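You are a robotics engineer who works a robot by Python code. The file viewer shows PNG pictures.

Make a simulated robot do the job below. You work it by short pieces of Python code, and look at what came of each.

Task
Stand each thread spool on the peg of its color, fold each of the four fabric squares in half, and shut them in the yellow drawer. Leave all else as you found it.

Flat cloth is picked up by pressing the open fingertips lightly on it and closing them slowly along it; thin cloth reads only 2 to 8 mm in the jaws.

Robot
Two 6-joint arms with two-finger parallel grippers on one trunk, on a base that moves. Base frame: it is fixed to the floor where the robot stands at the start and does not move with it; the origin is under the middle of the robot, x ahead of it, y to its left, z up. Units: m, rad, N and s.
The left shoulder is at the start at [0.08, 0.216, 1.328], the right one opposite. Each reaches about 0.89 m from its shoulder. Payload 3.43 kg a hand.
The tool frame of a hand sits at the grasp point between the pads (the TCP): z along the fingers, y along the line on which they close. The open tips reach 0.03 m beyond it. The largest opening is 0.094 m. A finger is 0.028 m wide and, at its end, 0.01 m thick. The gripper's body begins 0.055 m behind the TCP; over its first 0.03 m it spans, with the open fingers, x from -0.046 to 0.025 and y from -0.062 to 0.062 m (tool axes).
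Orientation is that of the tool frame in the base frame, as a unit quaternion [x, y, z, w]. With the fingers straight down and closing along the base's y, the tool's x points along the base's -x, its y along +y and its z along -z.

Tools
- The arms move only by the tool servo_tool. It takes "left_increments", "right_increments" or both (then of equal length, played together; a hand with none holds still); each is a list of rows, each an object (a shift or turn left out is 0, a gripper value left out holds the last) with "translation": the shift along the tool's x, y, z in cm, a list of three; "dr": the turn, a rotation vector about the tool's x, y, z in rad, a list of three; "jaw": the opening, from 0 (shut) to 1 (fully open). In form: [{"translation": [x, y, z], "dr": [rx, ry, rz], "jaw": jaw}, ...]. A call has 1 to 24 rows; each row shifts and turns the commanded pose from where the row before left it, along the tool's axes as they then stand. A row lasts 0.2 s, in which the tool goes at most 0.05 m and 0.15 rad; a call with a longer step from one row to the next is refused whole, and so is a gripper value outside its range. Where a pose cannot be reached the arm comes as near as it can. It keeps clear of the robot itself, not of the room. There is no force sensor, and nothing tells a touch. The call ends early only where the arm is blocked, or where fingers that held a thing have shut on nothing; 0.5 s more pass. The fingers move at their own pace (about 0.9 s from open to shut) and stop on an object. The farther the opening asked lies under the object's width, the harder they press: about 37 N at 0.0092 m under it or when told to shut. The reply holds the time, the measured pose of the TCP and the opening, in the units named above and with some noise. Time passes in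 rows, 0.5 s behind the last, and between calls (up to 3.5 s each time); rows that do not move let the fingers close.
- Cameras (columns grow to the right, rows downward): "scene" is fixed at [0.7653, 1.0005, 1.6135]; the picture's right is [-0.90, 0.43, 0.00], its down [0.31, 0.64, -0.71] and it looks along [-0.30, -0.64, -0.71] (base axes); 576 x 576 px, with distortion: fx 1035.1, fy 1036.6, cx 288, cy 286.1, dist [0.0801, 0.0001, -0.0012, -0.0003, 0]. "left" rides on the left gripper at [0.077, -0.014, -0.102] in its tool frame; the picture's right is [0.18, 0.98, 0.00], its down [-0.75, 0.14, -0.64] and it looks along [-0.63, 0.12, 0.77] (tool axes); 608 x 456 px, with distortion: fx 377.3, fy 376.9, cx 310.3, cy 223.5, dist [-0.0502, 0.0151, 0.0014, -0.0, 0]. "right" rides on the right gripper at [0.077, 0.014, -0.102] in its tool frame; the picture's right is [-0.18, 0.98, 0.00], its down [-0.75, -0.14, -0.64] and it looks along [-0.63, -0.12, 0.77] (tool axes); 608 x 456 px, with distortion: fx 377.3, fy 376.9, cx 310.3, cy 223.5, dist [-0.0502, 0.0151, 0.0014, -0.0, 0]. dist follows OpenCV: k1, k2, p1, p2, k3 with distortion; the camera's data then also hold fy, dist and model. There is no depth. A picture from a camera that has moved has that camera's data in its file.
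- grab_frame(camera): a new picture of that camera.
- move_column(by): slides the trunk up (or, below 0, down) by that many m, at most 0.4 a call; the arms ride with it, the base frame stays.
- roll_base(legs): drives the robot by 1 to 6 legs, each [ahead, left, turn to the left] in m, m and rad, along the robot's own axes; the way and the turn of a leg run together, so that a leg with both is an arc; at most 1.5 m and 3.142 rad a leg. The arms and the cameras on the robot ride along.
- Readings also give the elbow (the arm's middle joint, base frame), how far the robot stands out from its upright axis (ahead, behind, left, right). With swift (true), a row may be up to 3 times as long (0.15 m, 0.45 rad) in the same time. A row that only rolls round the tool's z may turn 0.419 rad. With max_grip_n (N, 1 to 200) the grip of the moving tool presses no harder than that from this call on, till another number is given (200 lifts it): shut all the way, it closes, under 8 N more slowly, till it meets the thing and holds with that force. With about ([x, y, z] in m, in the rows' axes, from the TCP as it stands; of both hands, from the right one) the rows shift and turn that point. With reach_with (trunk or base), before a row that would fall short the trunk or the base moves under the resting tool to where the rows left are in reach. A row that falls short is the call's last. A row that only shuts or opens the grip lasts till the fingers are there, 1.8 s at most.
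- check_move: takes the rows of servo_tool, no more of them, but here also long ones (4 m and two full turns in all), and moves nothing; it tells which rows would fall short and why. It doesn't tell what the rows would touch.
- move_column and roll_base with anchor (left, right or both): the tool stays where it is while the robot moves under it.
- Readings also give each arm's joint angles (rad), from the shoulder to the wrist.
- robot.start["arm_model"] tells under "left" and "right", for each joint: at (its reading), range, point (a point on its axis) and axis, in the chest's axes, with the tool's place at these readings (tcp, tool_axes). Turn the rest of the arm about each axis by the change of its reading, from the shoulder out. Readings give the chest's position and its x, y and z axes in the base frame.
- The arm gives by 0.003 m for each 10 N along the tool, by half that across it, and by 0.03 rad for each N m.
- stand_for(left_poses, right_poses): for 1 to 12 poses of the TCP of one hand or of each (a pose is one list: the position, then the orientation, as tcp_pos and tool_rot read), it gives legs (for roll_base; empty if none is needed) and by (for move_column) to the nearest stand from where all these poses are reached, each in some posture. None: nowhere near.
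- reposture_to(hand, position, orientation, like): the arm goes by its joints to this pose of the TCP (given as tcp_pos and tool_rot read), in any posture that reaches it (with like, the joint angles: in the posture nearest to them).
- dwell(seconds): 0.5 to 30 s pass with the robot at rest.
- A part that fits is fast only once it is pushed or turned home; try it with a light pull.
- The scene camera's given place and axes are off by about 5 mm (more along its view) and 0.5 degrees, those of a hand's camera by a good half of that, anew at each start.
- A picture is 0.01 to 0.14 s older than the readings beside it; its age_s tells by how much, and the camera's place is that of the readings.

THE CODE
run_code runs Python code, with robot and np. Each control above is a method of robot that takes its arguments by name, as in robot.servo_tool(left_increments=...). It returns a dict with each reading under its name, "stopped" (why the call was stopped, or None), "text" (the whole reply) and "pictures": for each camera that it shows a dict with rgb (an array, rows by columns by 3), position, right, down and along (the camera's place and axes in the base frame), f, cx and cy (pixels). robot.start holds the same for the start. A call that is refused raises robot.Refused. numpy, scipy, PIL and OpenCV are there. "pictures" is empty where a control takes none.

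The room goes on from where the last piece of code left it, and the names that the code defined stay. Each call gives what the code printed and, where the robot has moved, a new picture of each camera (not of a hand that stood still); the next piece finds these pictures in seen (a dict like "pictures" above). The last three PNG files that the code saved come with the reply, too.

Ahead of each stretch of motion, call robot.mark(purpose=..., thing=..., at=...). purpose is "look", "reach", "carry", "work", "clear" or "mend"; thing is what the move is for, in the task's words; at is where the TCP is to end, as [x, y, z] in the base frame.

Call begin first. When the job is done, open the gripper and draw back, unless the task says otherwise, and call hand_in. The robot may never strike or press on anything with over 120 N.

Request:
begin()

```text
The code runs in /workdir/runs/start0.
t: 0.0
left_tcp_pos: [0.3056, 0.4227, 0.8496]
left_tool_rot: [-0.001, 1.0, 0.0, 0.001]
left_finger_gap: 0.094
left_joint angles: [0.744, -0.105, 0.0, 2.08, 0.002, -1.974, -0.742]
left_elbow: [0.079, 0.215, 0.964]
right_tcp_pos: [0.3877, 0.0427, 0.8459]
right_tool_rot: [0.001, 1.0, 0.0, 0.001]
right_finger_gap: 0.094
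right_joint angles: [-0.698, 0.15, 0.0, 1.777, 0.0, -1.925, 0.7]
right_elbow: [0.149, -0.157, 0.975]
trunk travel left (down, up): [-0.66, 0.18]
robot x, y, heading: [0.0004, -0.0035, 0.001]
stands out: [0.44, 0.33, 0.48, 0.31]
chest position: [0.0002, 0.0001, 1.3279]
chest axes: [[1.0, 0.0, -0.0001], [0.0, 1.0, -0.0001], [0.0001, 0.0001, 1.0]]
at 0 s; pictures: scene, right, left
```

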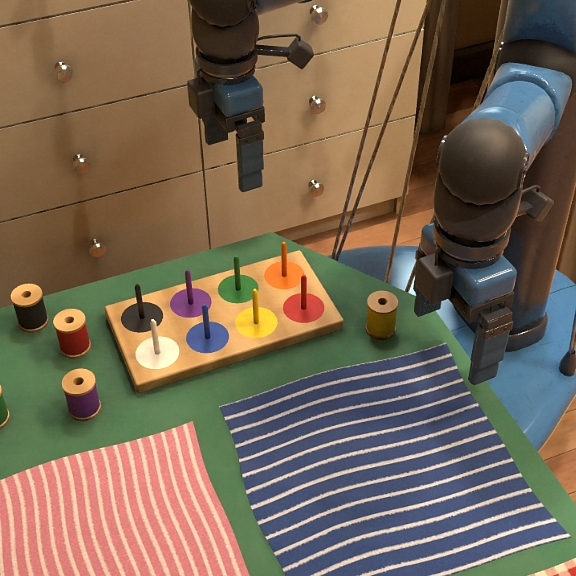

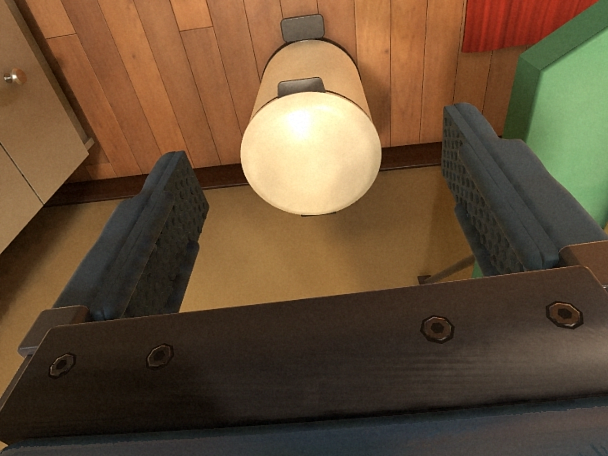

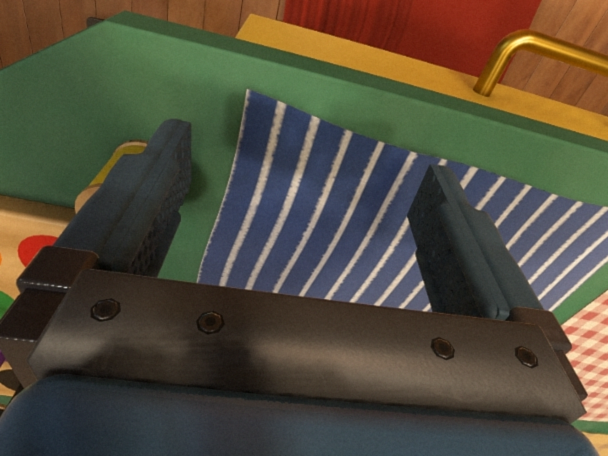

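```python
import numpy as np, cv2
from PIL import Image
s=robot.start
for k,v in s.items():
    if k not in('pictures',):
        print(k, v)
for c,p in s['pictures'].items():
    print(c,{k:v for k,v in p.items() if k!='rgb'})
    im=Image.fromarray(p['rgb']); im=im.resize((im.width*2,im.height*2),Image.LANCZOS); im.save(f'{c}0.png')
```

```text
stopped None
text t: 0.0
left_tcp_pos: [0.3056, 0.4227, 0.8496]
left_tool_rot: [-0.001, 1.0, 0.0, 0.001]
left_finger_gap: 0.094
left_joint angles: [0.744, -0.105, 0.0, 2.08, 0.002, -1.974, -0.742]
left_elbow: [0.079, 0.215, 0.964]
right_tcp_pos: [0.3877, 0.0427, 0.8459]
right_tool_rot: [0.001, 1.0, 0.0, 0.001]
right_finger_gap: 0.094
right_joint angles: [-0.698, 0.15, 0.0, 1.777, 0.0, -1.925, 0.7]
right_elbow: [0.149, -0.157, 0.975]
trunk travel left (down, up): [-0.66, 0.18]
robot x, y, heading: [0.0004, -0.0035, 0.001]
stands out: [0.44, 0.33, 0.48, 0.31]
chest position: [0.0002, 0.0001, 1.3279]
chest axes: [[1.0, 0.0, -0.0001], [0.0, 1.0, -0.0001], [0.0001, 0.0001, 1.0]]
t 0.0
left_tcp_pos [0.3056, 0.4227, 0.8496]
left_tool_rot [-0.001, 1.0, 0.0, 0.001]
left_finger_gap 0.094
left_joint angles [0.744, -0.105, 0.0, 2.08, 0.002, -1.974, -0.742]
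left_elbow [0.079, 0.215, 0.964]
right_tcp_pos [0.3877, 0.0427, 0.8459]
right_tool_rot [0.001, 1.0, 0.0, 0.001]
right_finger_gap 0.094
right_joint angles [-0.698, 0.15, 0.0, 1.777, 0.0, -1.925, 0.7]
right_elbow [0.149, -0.157, 0.975]
trunk travel left (down, up) [-0.66, 0.18]
robot x, y, heading [0.0004, -0.0035, 0.001]
stands out [0.44, 0.33, 0.48, 0.31]
chest position [0.0002, 0.0001, 1.3279]
chest axes [[1.0, 0.0, -0.0001], [0.0, 1.0, -0.0001], [0.0001, 0.0001, 1.0]]
arm_model {'left': {'at': [0.74351, -0.10385, 0.0, 2.07973, 0.0014, -1.97362, -0.74124], 'range': [[-1.8675, 1.8675], [-1.15192, 2.16421], [0.0, 0.0], [0.03491, 2.56563], [-2.86234, 2.86234], [-2.00713, 2.00713], [-3.00197, 3.00197]], 'point': [[0.0798, 0.2155, 0.1021], [0.0798, 0.2155, 0.0002], [0.0715, 0.2079, -0.1079], [0.0793, 0.215, -0.3641], [0.1588, 0.2881, -0.358], [0.3049, 0.4225, -0.2729], [0.305, 0.4225, -0.3429]], 'axis': [[-0.0001, -0.0001, 1.0], [0.6769, -0.7361, 0.0], [0.0, 0.0, 0.0], [0.6769, -0.7361, 0.0], [-0.6765, -0.6221, -0.3942], [0.6765, -0.7364, 0.0013], [-0.0026, -0.0006, 1.0]], 'slides': [False, False, False, False, False, False, False], 'tcp': [0.3054, 0.4226, -0.4779], 'tool_axes': [[-1.0, -0.0018, -0.0026], [-0.0018, 1.0, 0.0006], [0.0026, 0.0006, -1.0]]}, 'right': {'at': [-0.699, 0.1494, 0.0, 1.77727, -0.00087, -1.9244, 0.70005], 'range': [[-1.8675, 1.8675], [-1.15192, 2.16421], [0.0, 0.0], [0.03491, 2.56563], [-2.86234, 2.86234], [-2.00713, 2.00713], [-3.00197, 3.00197]], 'point': [[0.0798, -0.2157, 0.1021], [0.0798, -0.2157, 0.0002], [0.0922, -0.2053, -0.1073], [0.1492, -0.1574, -0.3527], [0.232, -0.0878, -0.3519], [0.3869, 0.0424, -0.2766], [0.3871, 0.0424, -0.3466]], 'axis': [[0.0001, 0.0001, -1.0], [0.6434, -0.7655, 0.0], [0.0, 0.0, 0.0], [0.6434, -0.7655, 0.0], [0.7175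, 0.6031, 0.3486], [0.6432, -0.7657, 0.0008], [0.0025, 0.001, -1.0]], 'slides': [False, False, False, False, False, False, False], 'tcp': [0.3874, 0.0426, -0.4816], 'tool_axes': [[-1.0, 0.0014, -0.0025], [0.0014, 1.0, 0.001], [0.0025, 0.001, -1.0]]}}
scene {'position': array([0.7653, 1.0005, 1.6135]), 'right': array([-0.9022,  0.4313,  0.    ]), 'down': array([ 0.3054,  0.6388, -0.7061]), 'along': array([-0.3046, -0.637 , -0.7081]), 'f': 1035.1, 'cx': 288.0, 'cy': 286.1, 'fy': 1036.6, 'dist': array([ 0.0801,  0.0001, -0.0012, -0.0003,  0.    ]), 'model': 'radial', 'age_s': 0.043}
right {'position': array([0.3092, 0.0578, 0.9479]), 'right': array([ 1.855e-01,  9.827e-01, -1.000e-04]), 'down': array([ 0.7511, -0.1416,  0.6448]), 'along': array([ 0.6336, -0.1197, -0.7643]), 'f': 377.3, 'cx': 310.3, 'cy': 223.5, 'fy': 376.9, 'dist': array([-0.0502,  0.0151,  0.0014, -0.    ,  0.    ]), 'model': 'radial', 'age_s': 0.025}
left {'position': array([0.2278, 0.4082, 0.9507]), 'right': array([-0.1857,  0.9826, -0.002 ]), 'down': array([0.7509, 0.1433, 0.6447]), 'along': array([ 0.6338,  0.1183, -0.7644]), 'f': 377.3, 'cx': 310.3, 'cy': 223.5, 'fy': 376.9, 'dist': array([-0.0502,  0.0151,  0.0014, -0.    ,  0.    ]), 'model': 'radial', 'age_s': 0.031}
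at 0 s; pictures: scene0.png, right0.png, left0.png
```

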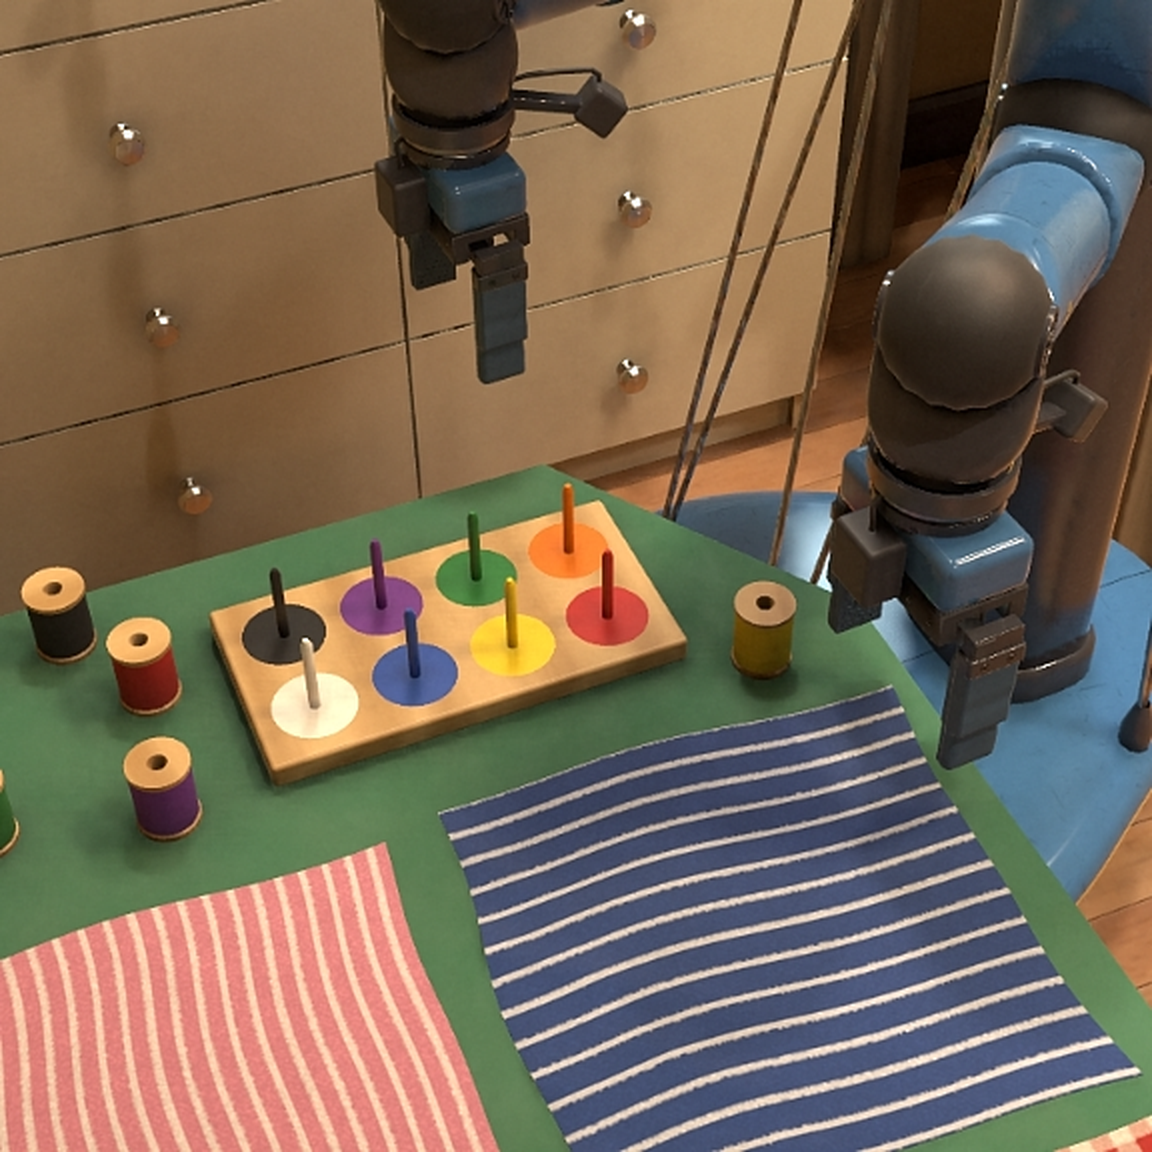

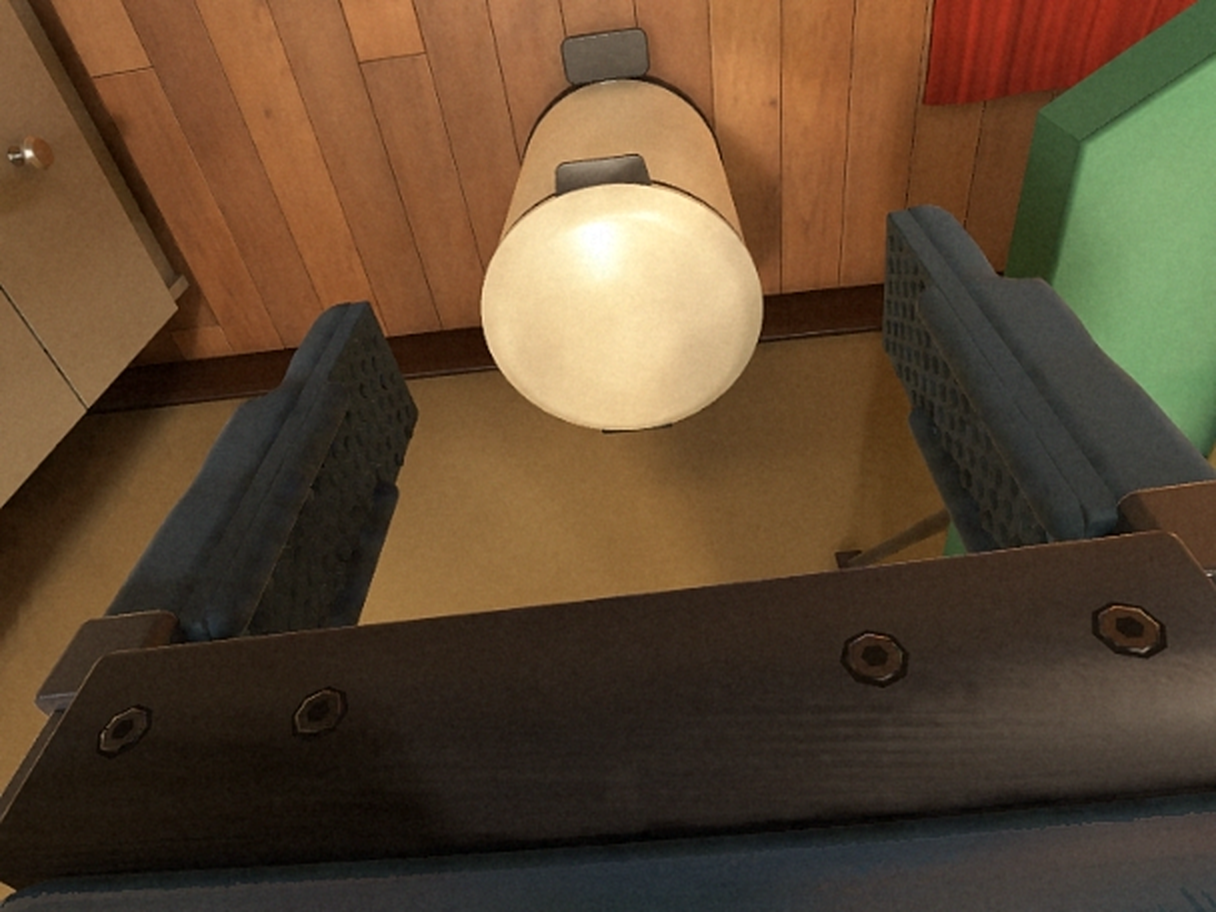

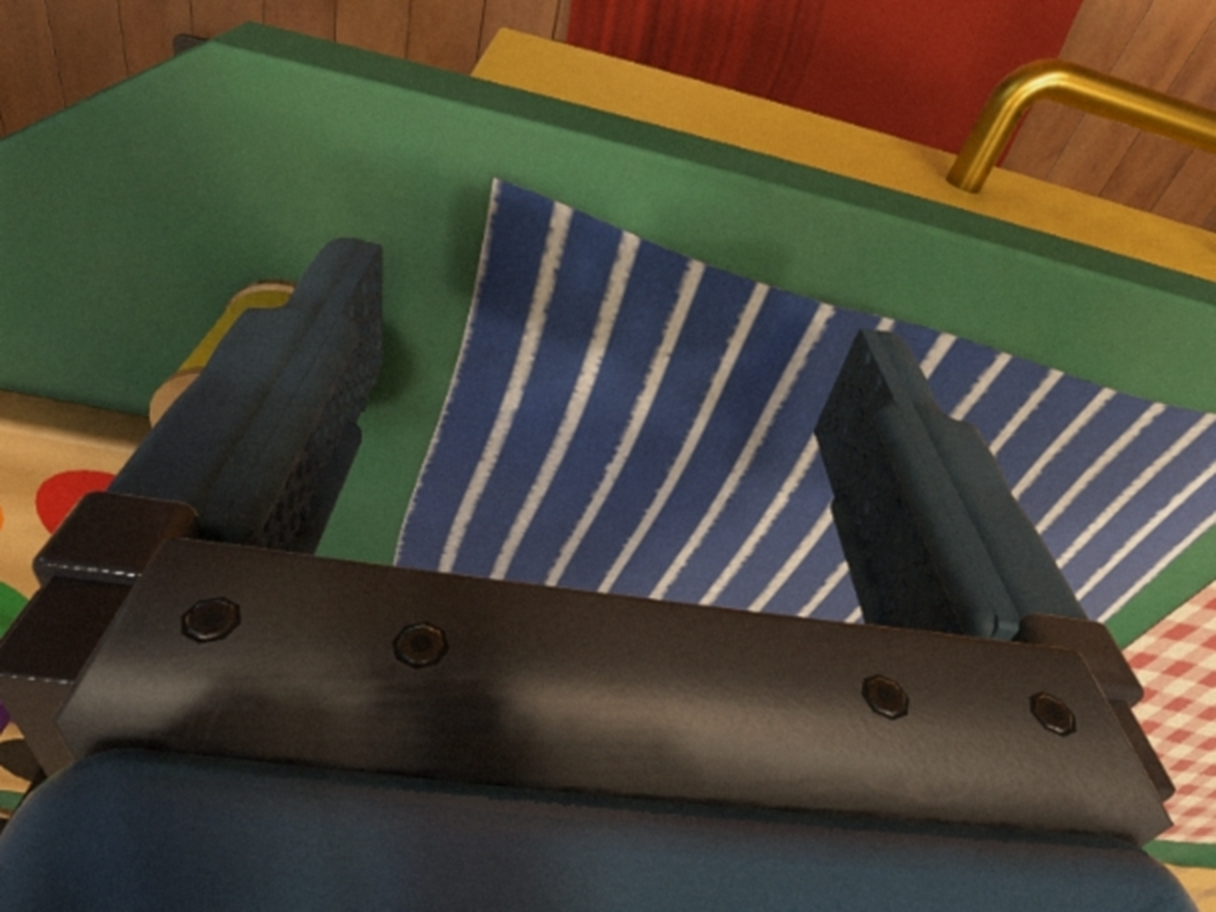

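```python
from scipy.spatial.transform import Rotation as Rot
def K_of(p): return np.array([[p['f'],0,p['cx']],[0,p.get('fy',p['f']),p['cy']],[0,0,1.]])
def Rc_of(p):
    R=np.stack([p['right'],p['down'],p['along']],1); u,_,vt=np.linalg.svd(R); return u@vt
def ray(p,u,v):
    n=cv2.undistortPoints(np.array([[[u,v]]],float),K_of(p),np.array(p['dist'],float))[0,0]
    d=Rc_of(p)@np.array([n[0],n[1],1.]); return np.array(p['position'],float),d/np.linalg.norm(d)
def onz(p,u,v,z):
    o,d=ray(p,u,v); return o+d*(z-o[2])/d[2]
def proj(p,X):
    X=np.atleast_2d(np.array(X,float)); Xc=(X-p['position'])@Rc_of(p)
    uv,_=cv2.projectPoints(Xc,np.zeros(3),np.zeros(3),K_of(p),np.array(p['dist'],float)); return uv[:,0,:]
def tri(obs):
    A=np.zeros((3,3));b=np.zeros(3);rs=[]
    for p,u,v in obs:
        o,d=ray(p,u,v);M=np.eye(3)-np.outer(d,d);A+=M;b+=M@o;rs.append((o,M))
    X=np.linalg.solve(A,b);return X,[round(float(np.linalg.norm(M@(X-o))),4) for o,M in rs]
np.set_printoptions(precision=4,suppress=True)
S0=s['pictures']['scene'];L0=s['pictures']['left'];R0=s['pictures']['right']
print(tri([(S0,446,343.3),(L0,247.8,89.3)]))
print('table corner',tri([(S0,273,233),(R0,540,71)]))
print('tcp L',proj(S0,s['left_tcp_pos']),'R',proj(S0,s['right_tcp_pos']))
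```

```text
(array([0.2923, 0.3961, 0.7791]), [0.0056, 0.0056])
table corner (array([0.3821, 0.1528, 0.7719]), [0.0018, 0.0018])
tcp L [[451.6059 315.6462]] R [[228.7221 134.3961]]
at 0 s; pictures: none, as the robot has not moved
```

```python
def topdown(p,z,x0,x1,y0,y1,res=0.001,grid=0.05):
    # image up = +x, image left = +y
    xs=np.arange(x1,x0,-res);ys=np.arange(y1,y0,-res)
    XX,YY=np.meshgrid(xs,ys,indexing='ij');P=np.stack([XX,YY,np.full_like(XX,z)],-1).reshape(-1,3)
    Xc=(P-p['position'])@Rc_of(p); zc=Xc[:,2]; ok=zc>0.01
    a=Xc[:,0]/np.where(ok,zc,1);b=Xc[:,1]/np.where(ok,zc,1);r2=a*a+b*b;ok&=r2<1.5
    k1,k2,p1,p2,k3=p['dist'];f=1+k1*r2+k2*r2*r2
    u=(a*f+2*p1*a*b+p2*(r2+2*a*a))*p['f']+p['cx'];v=(b*f+p1*(r2+2*b*b)+2*p2*a*b)*p.get('fy',p['f'])+p['cy']
    u[~ok]=-9;v[~ok]=-9
    im=cv2.remap(p['rgb'],u.reshape(XX.shape).astype(np.float32),v.reshape(XX.shape).astype(np.float32),cv2.INTER_CUBIC)
    if grid:
        ov=im.copy()
        for x in np.arange(np.ceil(x0/grid)*grid,x1,grid):
            r=int(round((x1-x)/res));cv2.line(ov,(0,r),(im.shape[1],r),(255,255,255),1)
        for y in np.arange(np.ceil(y0/grid)*grid,y1,grid):
            c=int(round((y1-y)/res));cv2.line(ov,(c,0),(c,im.shape[0]),(255,255,255),1)
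        im=cv2.addWeighted(ov,0.3,im,0.7,0)
        for x in np.arange(np.ceil(x0/grid)*grid,x1,grid):
            r=int(round((x1-x)/res));cv2.putText(im,f'{x:.2f}',(2,r-2),0,0.4,(0,255,255),1)
        for y in np.arange(np.ceil(y0/grid)*grid,y1,grid):
            c=int(round((y1-y)/res));cv2.putText(im,f'{y:.2f}',(c+2,12),0,0.4,(0,255,255),1)
    return im
def save(im,n): Image.fromarray(im).save(n)
save(topdown(S0,0.775,0.15,1.0,0.0,0.95),'a.png')
save(topdown(L0,0.775,0.15,1.0,0.0,0.95),'b.png')
save(topdown(R0,0.0,-0.2,1.6,-1.0,1.0,res=0.002,grid=0.1),'c.png')
```

```text
at 0 s; pictures: a.png, b.png, c.png
```

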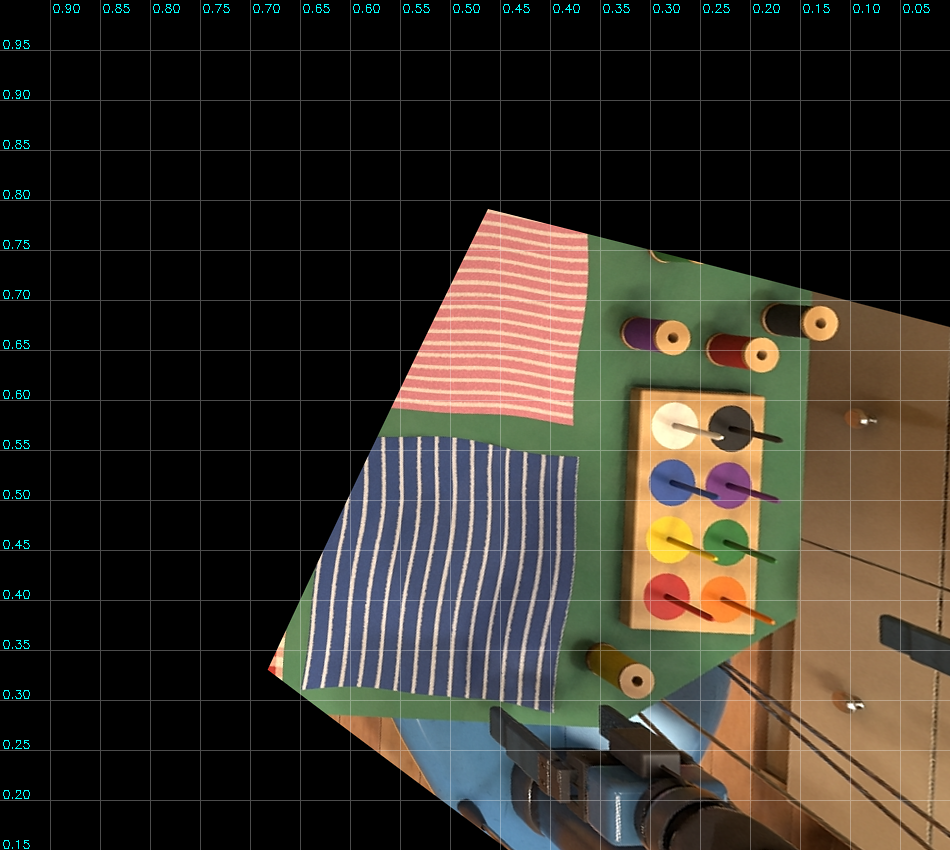

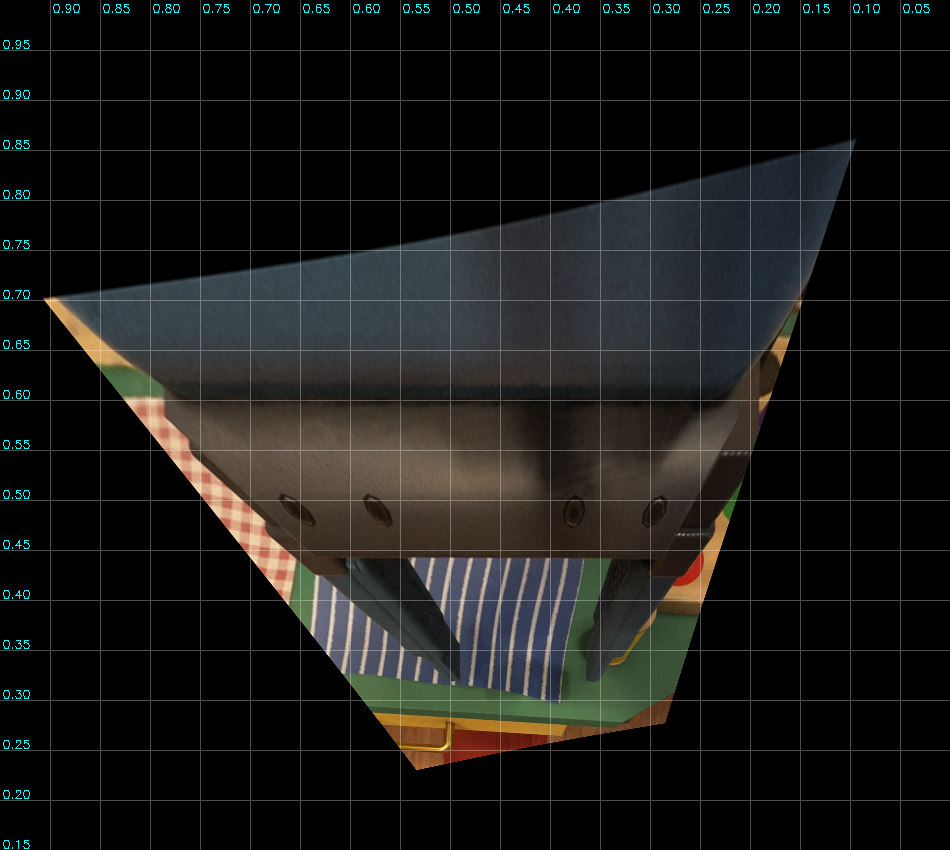

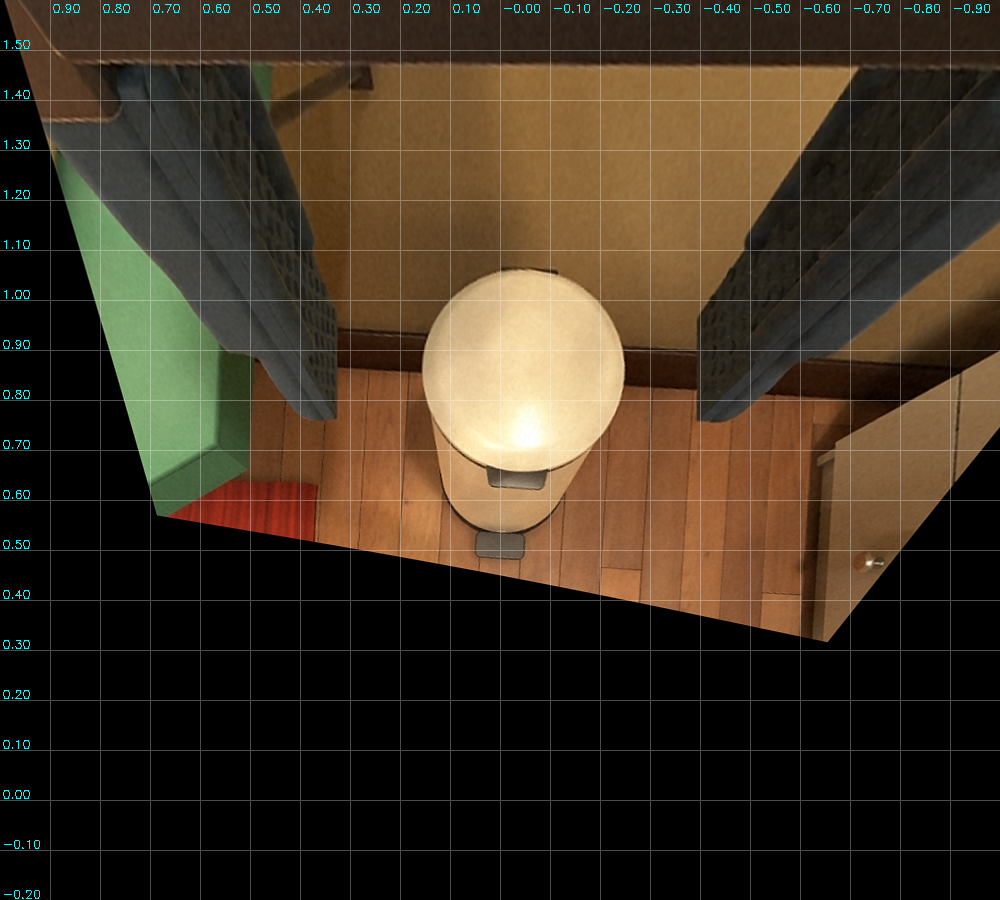

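```python
from scipy.optimize import least_squares
AM=s['arm_model']
def fk(side,q,allpts=False):
    m=AM[side];R=np.eye(3);t=np.zeros(3);pts=[]
    for i in range(7):
        ax=np.array(m['axis'][i]);pt=np.array(m['point'][i])
        pts.append(R@pt+t)
        if np.linalg.norm(ax)<0.5: continue
        Ri=Rot.from_rotvec(ax/np.linalg.norm(ax)*(q[i]-m['at'][i])).as_matrix()
        t=t+R@(pt-Ri@pt);R=R@Ri
    p=R@np.array(m['tcp'])+t;Rt=R@np.array(m['tool_axes']).T
    return (p,Rt,pts) if allpts else (p,Rt)
IDX=[0,1,3,4,5,6]
def ik(side,p,R,chest,q0,heading=0.):
    Rh=Rot.from_euler('z',heading).as_matrix()
    pc=Rh.T@(np.array(p)-np.array(chest));Rc=Rh.T@R
    rg=np.array(AM[side]['range'])[IDX]
    def f(x):
        q=np.zeros(7);q[IDX]=x;pp,RR=fk(side,q)
        return np.r_[(pp-pc),0.2*Rot.from_matrix(RR@Rc.T).as_rotvec()]
    x0=np.clip(np.array(q0)[IDX],rg[:,0]+1e-4,rg[:,1]-1e-4)
    r=least_squares(f,x0,bounds=(rg[:,0],rg[:,1]))
    q=np.zeros(7);q[IDX]=r.x;return q,float(np.linalg.norm(r.fun))
RD=np.array([[-1,0,0],[0,1,0],[0,0,-1.]])
def ori(yaw=0,tilt=0,roll=0,side=0):
    # fingers down; tilt>0 swings the fingertips towards heading 'yaw'; roll turns about the fingers (ccw from above); degrees
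    return (Rot.from_euler('z',yaw,degrees=True)*Rot.from_euler('y',-tilt,degrees=True)*Rot.from_euler('x',side,degrees=True)*Rot.from_euler('z',roll,degrees=True)).as_matrix()@RD
for sd in('left','right'):
    p,R,pts=fk(sd,AM[sd]['at'],True)
    print(np.linalg.norm(pts[3]-pts[1]),np.linalg.norm(pts[5]-pts[3]),np.linalg.norm(p-pts[5]))
ch=np.array(s['chest position'])
for pos,o in [((0.38,0.5,1.05),ori(45,25,25)),((0.35,0.55,1.05),ori(50,30,20)),((0.35,0.55,1.1),ori(50,35,10))]:
    print(ik('left',pos,o,ch,s['left_joint angles']))
for z in (0.1,0.2,0.3):
    print(z,onz(S0,568,370,z),onz(S0,525,340,z),onz(S0,540,440,z))
print(robot.stand_for.__doc__ if hasattr(robot.stand_for,'__doc__') else None)
print([a for a in dir(robot) if not a.startswith('_')])
```

```text
0.3643006862469517 0.3197953251690837 0.20500063414536066
0.3643537566706291 0.31970695957391987 0.2050007073158529
(array([ 0.7511,  0.1803,  0.    ,  2.35  , -0.0171, -2.0071,  0.4588]), 0.020543216085023783)
(array([ 0.8973,  0.2228,  0.    ,  2.3211,  0.0137, -2.0071,  0.3336]), 0.00314050940227779)
(array([ 0.8988,  0.2611,  0.    ,  2.4131,  0.0172, -2.0071,  0.1612]), 0.013299928063468034)
0.1 [-0.2687  0.0714  0.1   ] [-0.2397 -0.027   0.1   ] [-0.1249  0.1839  0.1   ]
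0.2 [-0.2004  0.1328  0.2   ] [-0.1733  0.0409  0.2   ] [-0.0661  0.2379  0.2   ]
0.3 [-0.132   0.1942  0.3   ] [-0.1069  0.1088  0.3   ] [-0.0073  0.2918  0.3   ]
None
['Refused', 'start']
at 0 s; pictures: none, as the robot has not moved
```

```python
from scipy.spatial.transform import Slerp
ST={'last':s}; CMD={}; LOG=[]; PICS=[]
def meas(side,r=None):
    r=r or ST['last']; return np.array(r[side+'_tcp_pos'],float),Rot.from_quat(r[side+'_tool_rot']).as_matrix()
def sync(side=None):
    for sd in ([side] if side else ['left','right']): CMD[sd]=meas(sd)
sync(); JAW={'left':1.0,'right':1.0}
def W(p=None,R=None,jaw=None,v=0.045,w=0.135,r=0.04): return dict(p=p,R=R,jaw=jaw,v=v,w=w,r=r)
def dense(side,wps,n=40):
    p0,R0=CMD[side];P=[np.array(p0)];Rs=[R0];J=[JAW[side]]
    for w in wps:
        P.append(P[-1] if w['p'] is None else np.array(w['p'],float));Rs.append(Rs[-1] if w['R'] is None else w['R']);J.append(J[-1] if w['jaw'] is None else w['jaw'])
    m=len(wps);u=np.linspace(0,m,m*n+1);P=np.array(P)
    pos=np.stack([np.interp(u,np.arange(m+1),P[:,k]) for k in range(3)],1)
    for i in range(1,m):   # round the corners
        la=np.linalg.norm(P[i]-P[i-1]);lb=np.linalg.norm(P[i+1]-P[i]);r=wps[i-1]['r']
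        if r<=0 or la<1e-4 or lb<1e-4: continue
        fa=min(r/la,0.5);fb=min(r/lb,0.5);A=P[i]+(P[i-1]-P[i])*fa;B=P[i]+(P[i+1]-P[i])*fb
        k=np.where((u>=i-fa)&(u<=i+fb))[0];t=np.where(u[k]<i,0.5*(u[k]-(i-fa))/fa,0.5+0.5*(u[k]-i)/fb)[:,None]
        pos[k]=(1-t)**2*A+2*t*(1-t)*P[i]+t**2*B
    rot=Slerp(np.arange(m+1),Rot.from_matrix(np.array(Rs)))(u)
    jaw=np.interp(u,np.arange(m+1),J)
    seg=np.minimum((u[:-1]+1e-9).astype(int),m-1)
    v=np.array([w['v'] for w in wps])[seg];ww=np.array([w['w'] for w in wps])[seg]
    c=np.maximum(np.linalg.norm(np.diff(pos,axis=0),axis=1)/v,(rot[:-1].inv()*rot[1:]).magnitude()/ww)
    return u,pos,rot,jaw,c
def plan(left=None,right=None,ease=True,nmin=1):
    D={sd:dense(sd,w) for sd,w in(('left',left),('right',right)) if w}
    same=len(D)==2 and len(left)==len(right)
    if same: cc=np.maximum(D['left'][4],D['right'][4])
    cum={sd:np.r_[0,np.cumsum((cc if same else D[sd][4])+1e-7)] for sd in D}
    T=max(c[-1] for c in cum.values());N=max(nmin,int(np.ceil(T+(1.0 if ease and T>1 else 0)-1e-3)))
    wt=np.ones(N)
    if ease and N>2: wt[0]=wt[-1]=0.5
    fr=np.cumsum(wt)/wt.sum();out={}
    for sd,(u,pos,rot,jaw,c) in D.items():
        uu=np.clip(np.interp(fr*cum[sd][-1],cum[sd],u),0,u[-1])
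        out[sd]=list(zip(np.stack([np.interp(uu,u,pos[:,k]) for k in range(3)],1),Slerp(u,rot)(uu).as_matrix(),np.interp(uu,u,jaw)))
    return out
def rows_of(side,poses,start=None,j0=None):
    p,R=start or CMD[side];rows=[];j=JAW[side] if j0 is None else j0
    for q,Q,jw in poses:
        row={'translation':[round(float(x),4) for x in 100*R.T@(q-p)],'dr':[round(float(x),5) for x in Rot.from_matrix(R.T@Q).as_rotvec()]}
        if abs(jw-j)>1e-6: row['jaw']=float(np.clip(jw,0,1));j=jw
        rows.append(row);p,R=q,Q
    return rows
def chest(): 
    r=ST['last'];return np.array(r['chest position']),r['robot x, y, heading'][2]
def simul(pl,verbose=True,ch=None):
    c,h=chest()
    if ch is not None: c=np.array(ch)
    ok=True
    for sd,poses in pl.items():
        q=np.array(ST['last'][sd+'_joint angles']);rg=np.array(AM[sd]['range']);worst=0;mg=9;jump=0
        for p,R,j in poses:
            q2,e=ik(sd,p,R,c,q,h);jump=max(jump,np.abs(q2-q).max());q=q2;worst=max(worst,e);mg=min(mg,np.minimum(q-rg[:,0],rg[:,1]-q)[IDX].min())
        if verbose: print(sd,'rows',len(poses),'err %.4f margin %.3f jump %.2f'%(worst,mg,jump),'q',q.round(2))
        ok&=worst<0.001
    return ok
def note(r,show=True):
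    ST['last']=r;LOG.append({k:v for k,v in r.items() if k!='pictures'})
    if r.get('stopped'): print('STOPPED:',r['text'])
    return r
def run(pl,show=True,**kw):
    N=len(next(iter(pl.values())));k=int(np.ceil(N/24));sz=int(np.ceil(N/k))
    for a in range(0,N,sz):
        args={sd+'_increments':rows_of(sd,poses[a:a+sz]) for sd,poses in pl.items()}
        r=note(robot.servo_tool(**args,**kw))
        for sd,poses in pl.items():
            p,R,j=poses[a:a+sz][-1];CMD[sd]=(p,R);JAW[sd]=j
        if r.get('stopped'): break
    if show:
        for sd in pl:
            p,R=meas(sd);print(sd,'t',r['t'],'tcp',p,'off mm',((p-CMD[sd][0])*1000).round(1),'rot off',Rot.from_matrix(R@CMD[sd][1].T).as_rotvec().round(3),'gap',r[sd+'_finger_gap'])
    return r
def go(left=None,right=None,ease=True,nmin=1,force=False,**kw):
    pl=plan(left,right,ease,nmin)
    if not simul(pl,False) and not force:
        simul(pl);raise RuntimeError('out of reach')
    return run(pl,**kw)
def snap(cam,tag=''):
    r=robot.grab_frame(camera=cam);p=dict(r['pictures'][cam]);p['cam']=cam;p['tag']=tag;p['t']=r.get('t')
    rr=r if 'left_tcp_pos' in r else ST['last']
    if cam!='scene': p['tcp'],p['Rt']=meas(cam,rr);p['gap']=rr[cam+'_finger_gap']
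    PICS.append(p);return p
def show(p,name,sc=2,flip=None,crop=None):
    im=p['rgb']
    if crop: im=im[crop[1]:crop[3],crop[0]:crop[2]]
    im=cv2.resize(im,None,fx=sc,fy=sc,interpolation=cv2.INTER_CUBIC)
    if flip: im=im[::-1,::-1]
    save(np.ascontiguousarray(im),name)
pl=plan(left=[W((0.36,0.50,0.95),ori(45,8,30))],right=[W((0.42,-0.12,1.0),ori(10,22,-10))])
simul(pl)
print(robot.check_move(left_increments=rows_of('left',pl['left']),right_increments=rows_of('right',pl['right']))['text'])
```

```text
left rows 11 err 0.0203 margin 0.000 jump 0.13 q [ 0.79  0.13  0.    2.1   0.   -2.01  0.52]
right rows 11 err 0.0097 margin 0.000 jump 0.08 q [-0.3  -0.01  0.    2.44 -0.05 -2.01  0.27]
left hand would fall short: row 4, 6, 8, 10 (row 4: joint 5 at its end (1 is at the shoulder); short by 0.015 m and 0.14 rad; the last pose is in reach with the trunk moved by 0.05 m; with reach_with the robot looks for a place from which the rows are in reach)
right hand would fall short: row 7, 9 (row 7: joint 5 at its end (1 is at the shoulder); short by 0.024 m and 0.035 rad; the last pose is in reach with the trunk moved by 0.05 m; with reach_with the robot looks for a place from which the rows are in reach)
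at 0 s; pictures: scene
```

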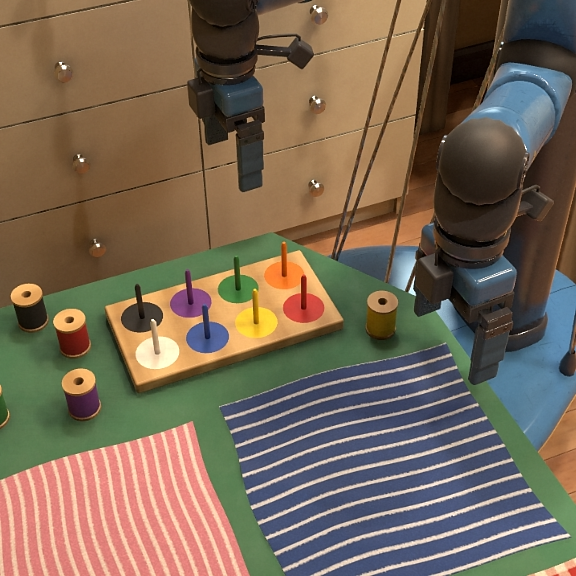

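```python
save(topdown(S0,0.15,-0.5,0.5,-0.6,0.5,res=0.0015,grid=0.1),'a.png')
show(S0,'b.png',4,crop=(300,0,576,300))
show(S0,'c.png',4,crop=(380,230,576,480))
for tilt in (0,15,25):
  print('tilt',tilt)
  for dz in (0.3,0.35,0.4,0.44,0.47,0.5,0.55,0.6,0.65,0.7):
    line='';q=np.array([0,0,0,2,0,-1.9,0.])
    for r in np.arange(0.1,0.8,0.025):
        q2,e=ik('right',(0.08+r,-0.2157,1.328-dz),ori(0,tilt),(0,0,1.328),q);line+='#' if e<0.0005 else '.'
    print(dz,line)
```

```text
tilt 0
0.3 .....................###....
0.35 ...................####.....
0.4 .................######.....
0.44 ..#...........########......
0.47 ######################......
0.5 #####################.......
0.55 ####################........
0.6 ###################.........
0.65 #################...........
0.7 ###############.............
tilt 15
0.3 ...................#######..
0.35 ................#########...
0.4 ......###################...
0.44 ...#####################....
0.47 ########################....
0.5 #######################.....
0.55 ######################......
0.6 #####################.......
0.65 ###################.........
0.7 #################...........
tilt 25
0.3 ...............############.
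0.35 ........###################.
0.4 ......####################..
0.44 ...######################...
0.47 #########################...
0.5 ########################....
0.55 #######################.....
0.6 ######################......
0.65 ####################........
0.7 ##################..........
at 0 s; pictures: a.png, b.png, c.png
```

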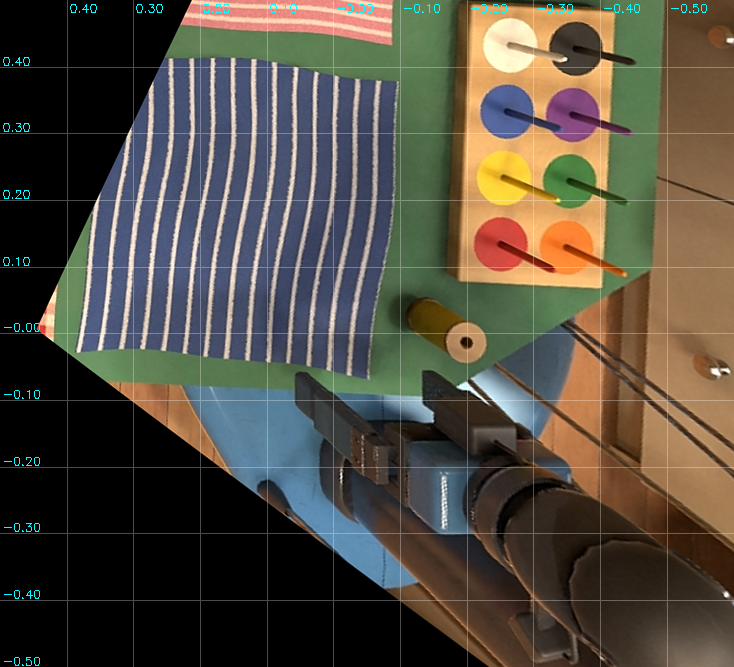

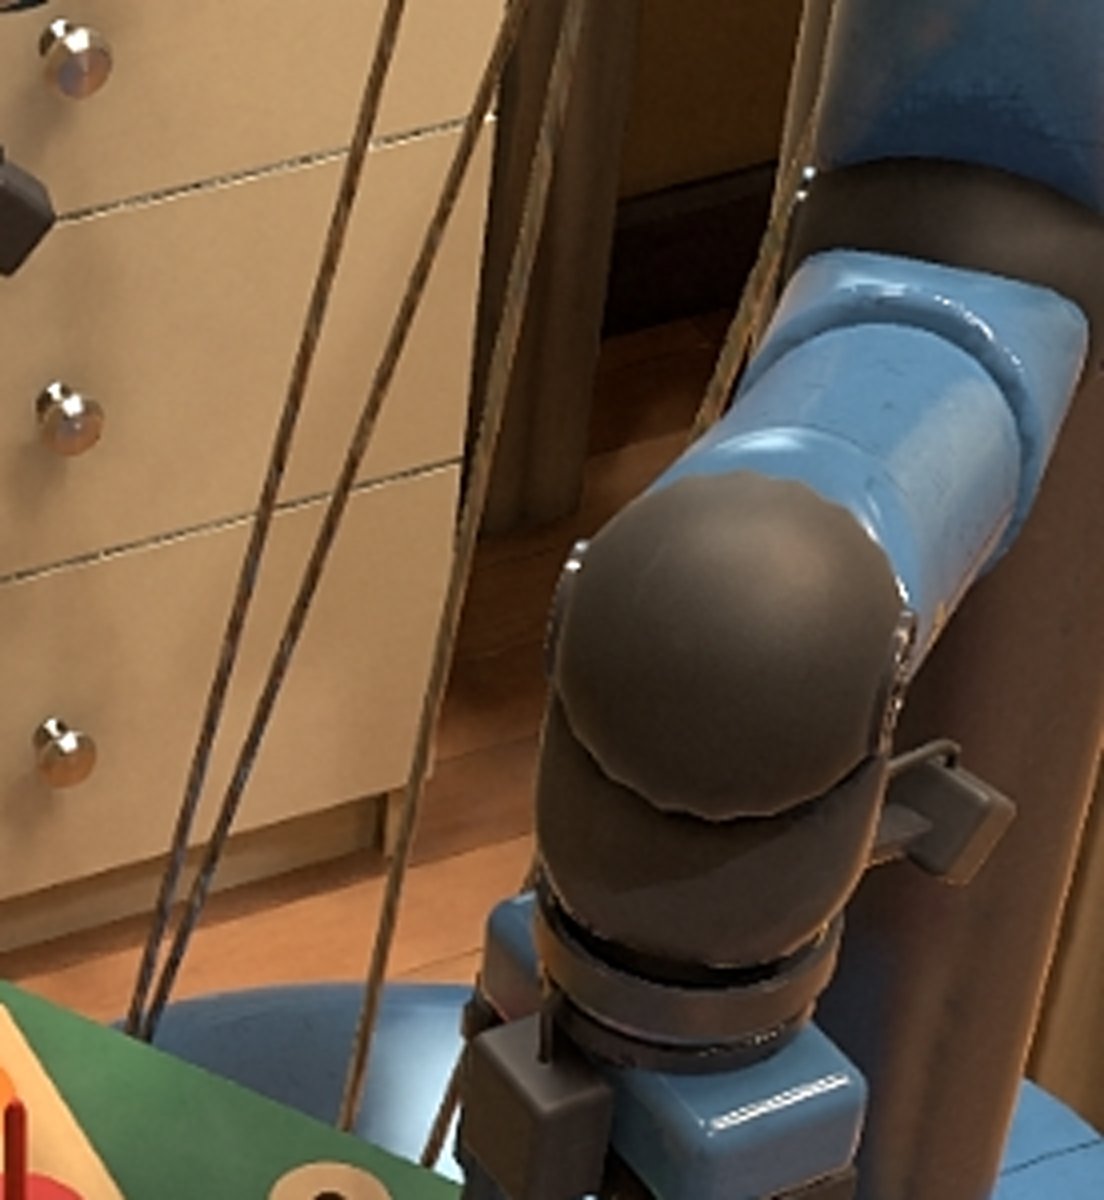

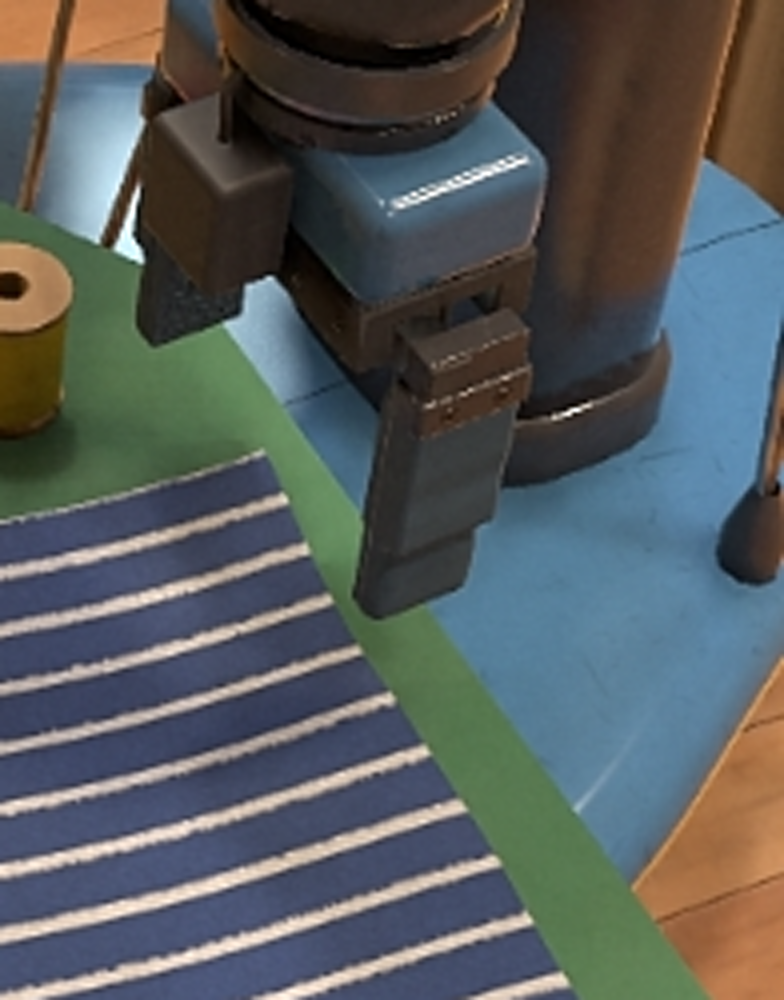

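```python
for c in('scene','left','right'):
    p=dict(s['pictures'][c]);p['cam']=c;p['tag']='start'
    if c!='scene': p['tcp'],p['Rt']=meas(c,s);p['gap']=0.094
    PICS.append(p)
robot.mark(purpose='look',thing='way to the table and the fabric squares',at=[0.31,0.43,0.96])
r=note(robot.move_column(by=0.11));print(r['text']);sync()
pl=plan(left=[W((0.31,0.44,0.96),ori(45,0,28),w=0.14)],right=[W((0.36,-0.19,1.0),ori(5,15,-5))])
simul(pl)
r=run(pl);print(r['text'])
pL=snap('left','floor');show(pL,'a.png',2,flip=True)
```

```text
t: 1.9
left_tcp_pos: [0.3054, 0.4228, 0.9587]
left_tool_rot: [-0.001, 1.0, 0.0, 0.001]
left_finger_gap: 0.094
left_joint angles: [0.744, -0.105, 0.0, 2.077, 0.002, -1.972, -0.742]
left_elbow: [0.079, 0.215, 1.074]
right_tcp_pos: [0.3875, 0.0427, 0.9554]
right_tool_rot: [0.001, 1.0, 0.0, 0.001]
right_finger_gap: 0.094
right_joint angles: [-0.7, 0.148, 0.0, 1.777, -0.002, -1.923, 0.7]
right_elbow: [0.149, -0.157, 1.0851]
trunk travel left (down, up): [-0.77, 0.07]
robot x, y, heading: [0.0004, -0.0035, 0.001]
stands out: [0.44, 0.33, 0.48, 0.31]
chest position: [0.0003, 0.0001, 1.4378]
chest axes: [[1.0, 0.0, -0.0002], [0.0, 1.0, -0.0001], [0.0002, 0.0001, 1.0]]
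left rows 11 err 0.0000 margin 0.032 jump 0.12 q [ 0.77 -0.06  0.    2.04 -0.   -1.98  0.5 ]
right rows 11 err 0.0000 margin 0.076 jump 0.09 q [-0.09 -0.29  0.    2.36 -0.   -1.8   0.09]
left t 4.6 tcp [0.3106 0.44   0.9612] off mm [0.6 0.  1.2] rot off [-0.003  0.     0.   ] gap 0.094
right t 4.6 tcp [ 0.3601 -0.1898  1.0007] off mm [0.1 0.2 0.7] rot off [-0.001  0.002 -0.   ] gap 0.094
t: 4.6
left_tcp_pos: [0.3106, 0.44, 0.9612]
left_tool_rot: [-0.595, 0.804, -0.001, -0.001]
left_finger_gap: 0.094
left_joint angles: [0.771, -0.058, 0.0, 2.039, 0.0, -1.981, 0.501]
left_elbow: [0.091, 0.227, 1.074]
right_tcp_pos: [0.3601, -0.1898, 1.0007]
right_tool_rot: [0.0, 0.992, 0.011, 0.129]
right_finger_gap: 0.094
right_joint angles: [-0.093, -0.29, 0.0, 2.358, -0.002, -1.81, 0.093]
right_elbow: [0.012, -0.222, 1.08]
left joints allow a turn about the tool's z of: [3.491, -2.443]
right joints allow a turn about the tool's z of: [2.793, -2.967]
trunk travel left (down, up): [-0.77, 0.07]
robot x, y, heading: [0.0004, -0.0035, 0.001]
stands out: [0.39, 0.33, 0.49, 0.3]
chest position: [0.0001, -0.0, 1.4378]
chest axes: [[1.0, 0.0, -0.0001], [0.0, 1.0, 0.0], [0.0001, 0.0, 1.0]]
at 5 s; pictures: scene, right, left, a.png
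```

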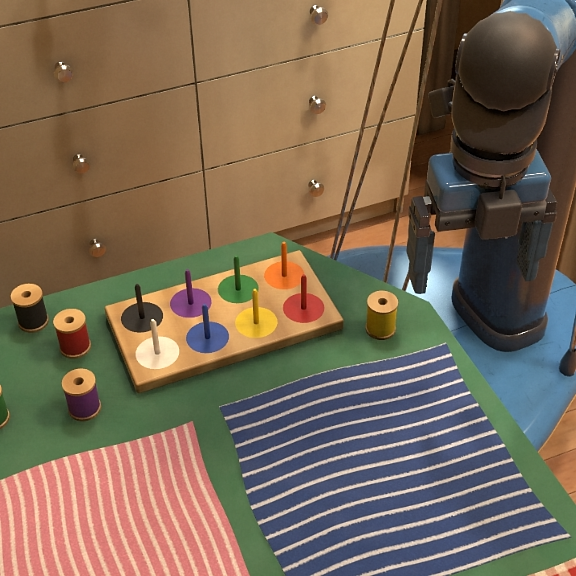

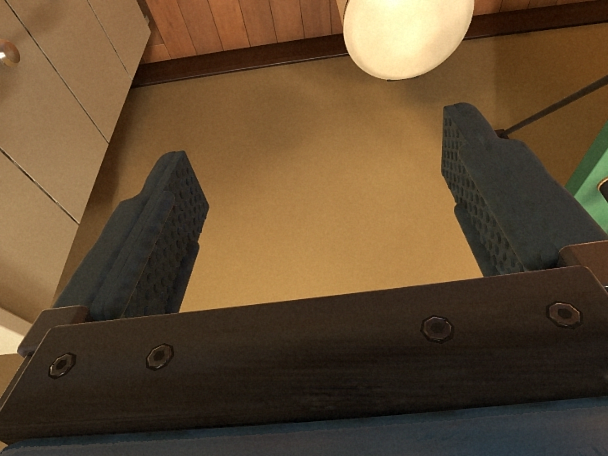

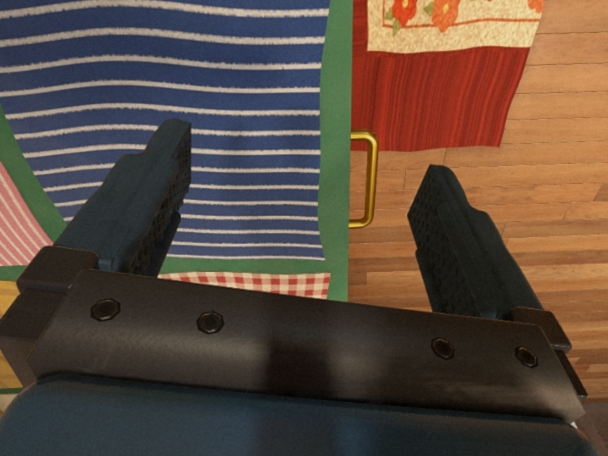

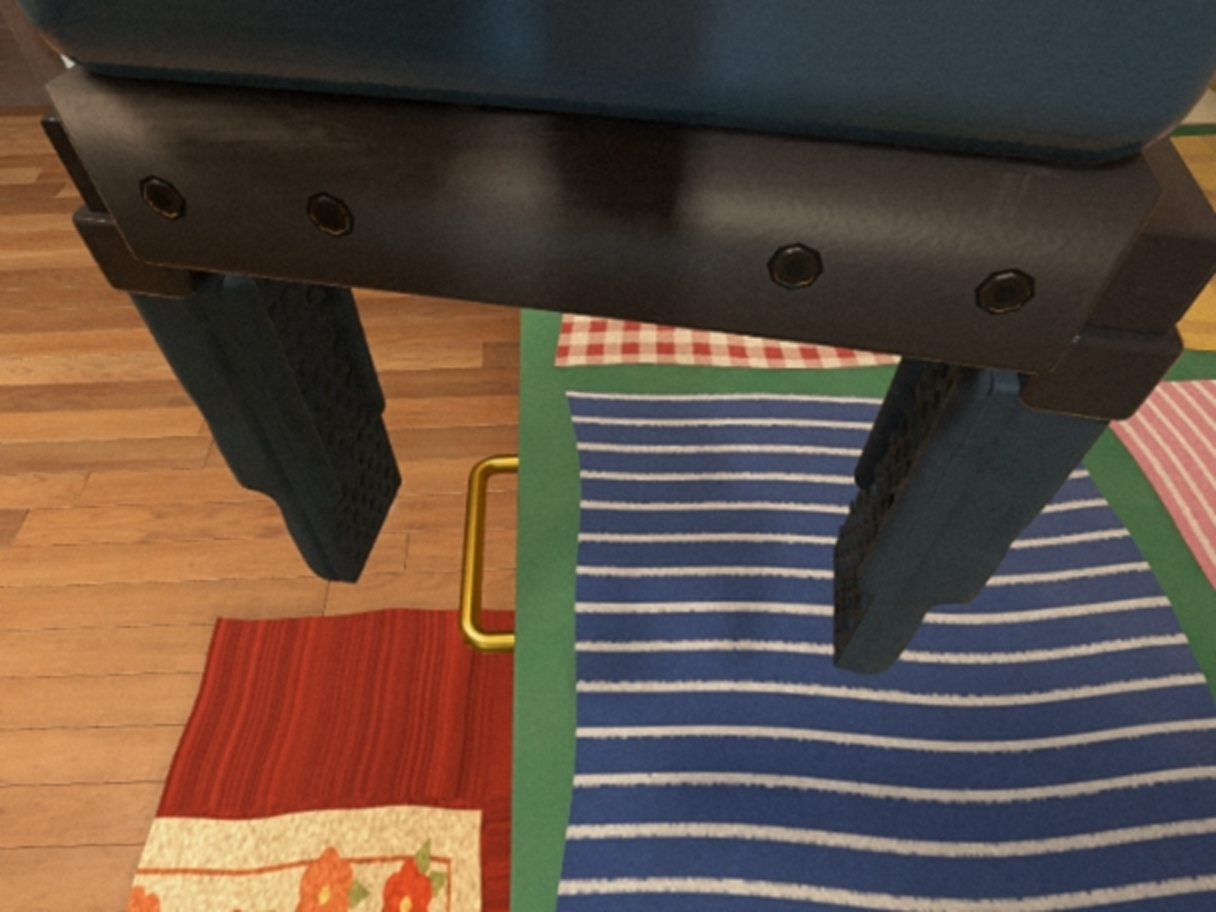

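```python
a=topdown(pL,0.0,-0.5,1.0,0.0,1.8,res=0.003,grid=0.1);b=topdown(L0,0.0,-0.5,1.0,0.0,1.8,res=0.003,grid=0.1)
save(np.hstack([a,b]),'a.png')
save(topdown(pL,0.775,0.15,1.0,0.3,1.2),'b.png')
print(tri([(L0,484,90),(pL,352,134)]))
```

```text
(array([0.2824, 0.5151, 0.754 ]), [0.0028, 0.0028])
at 5 s; pictures: a.png, b.png
```

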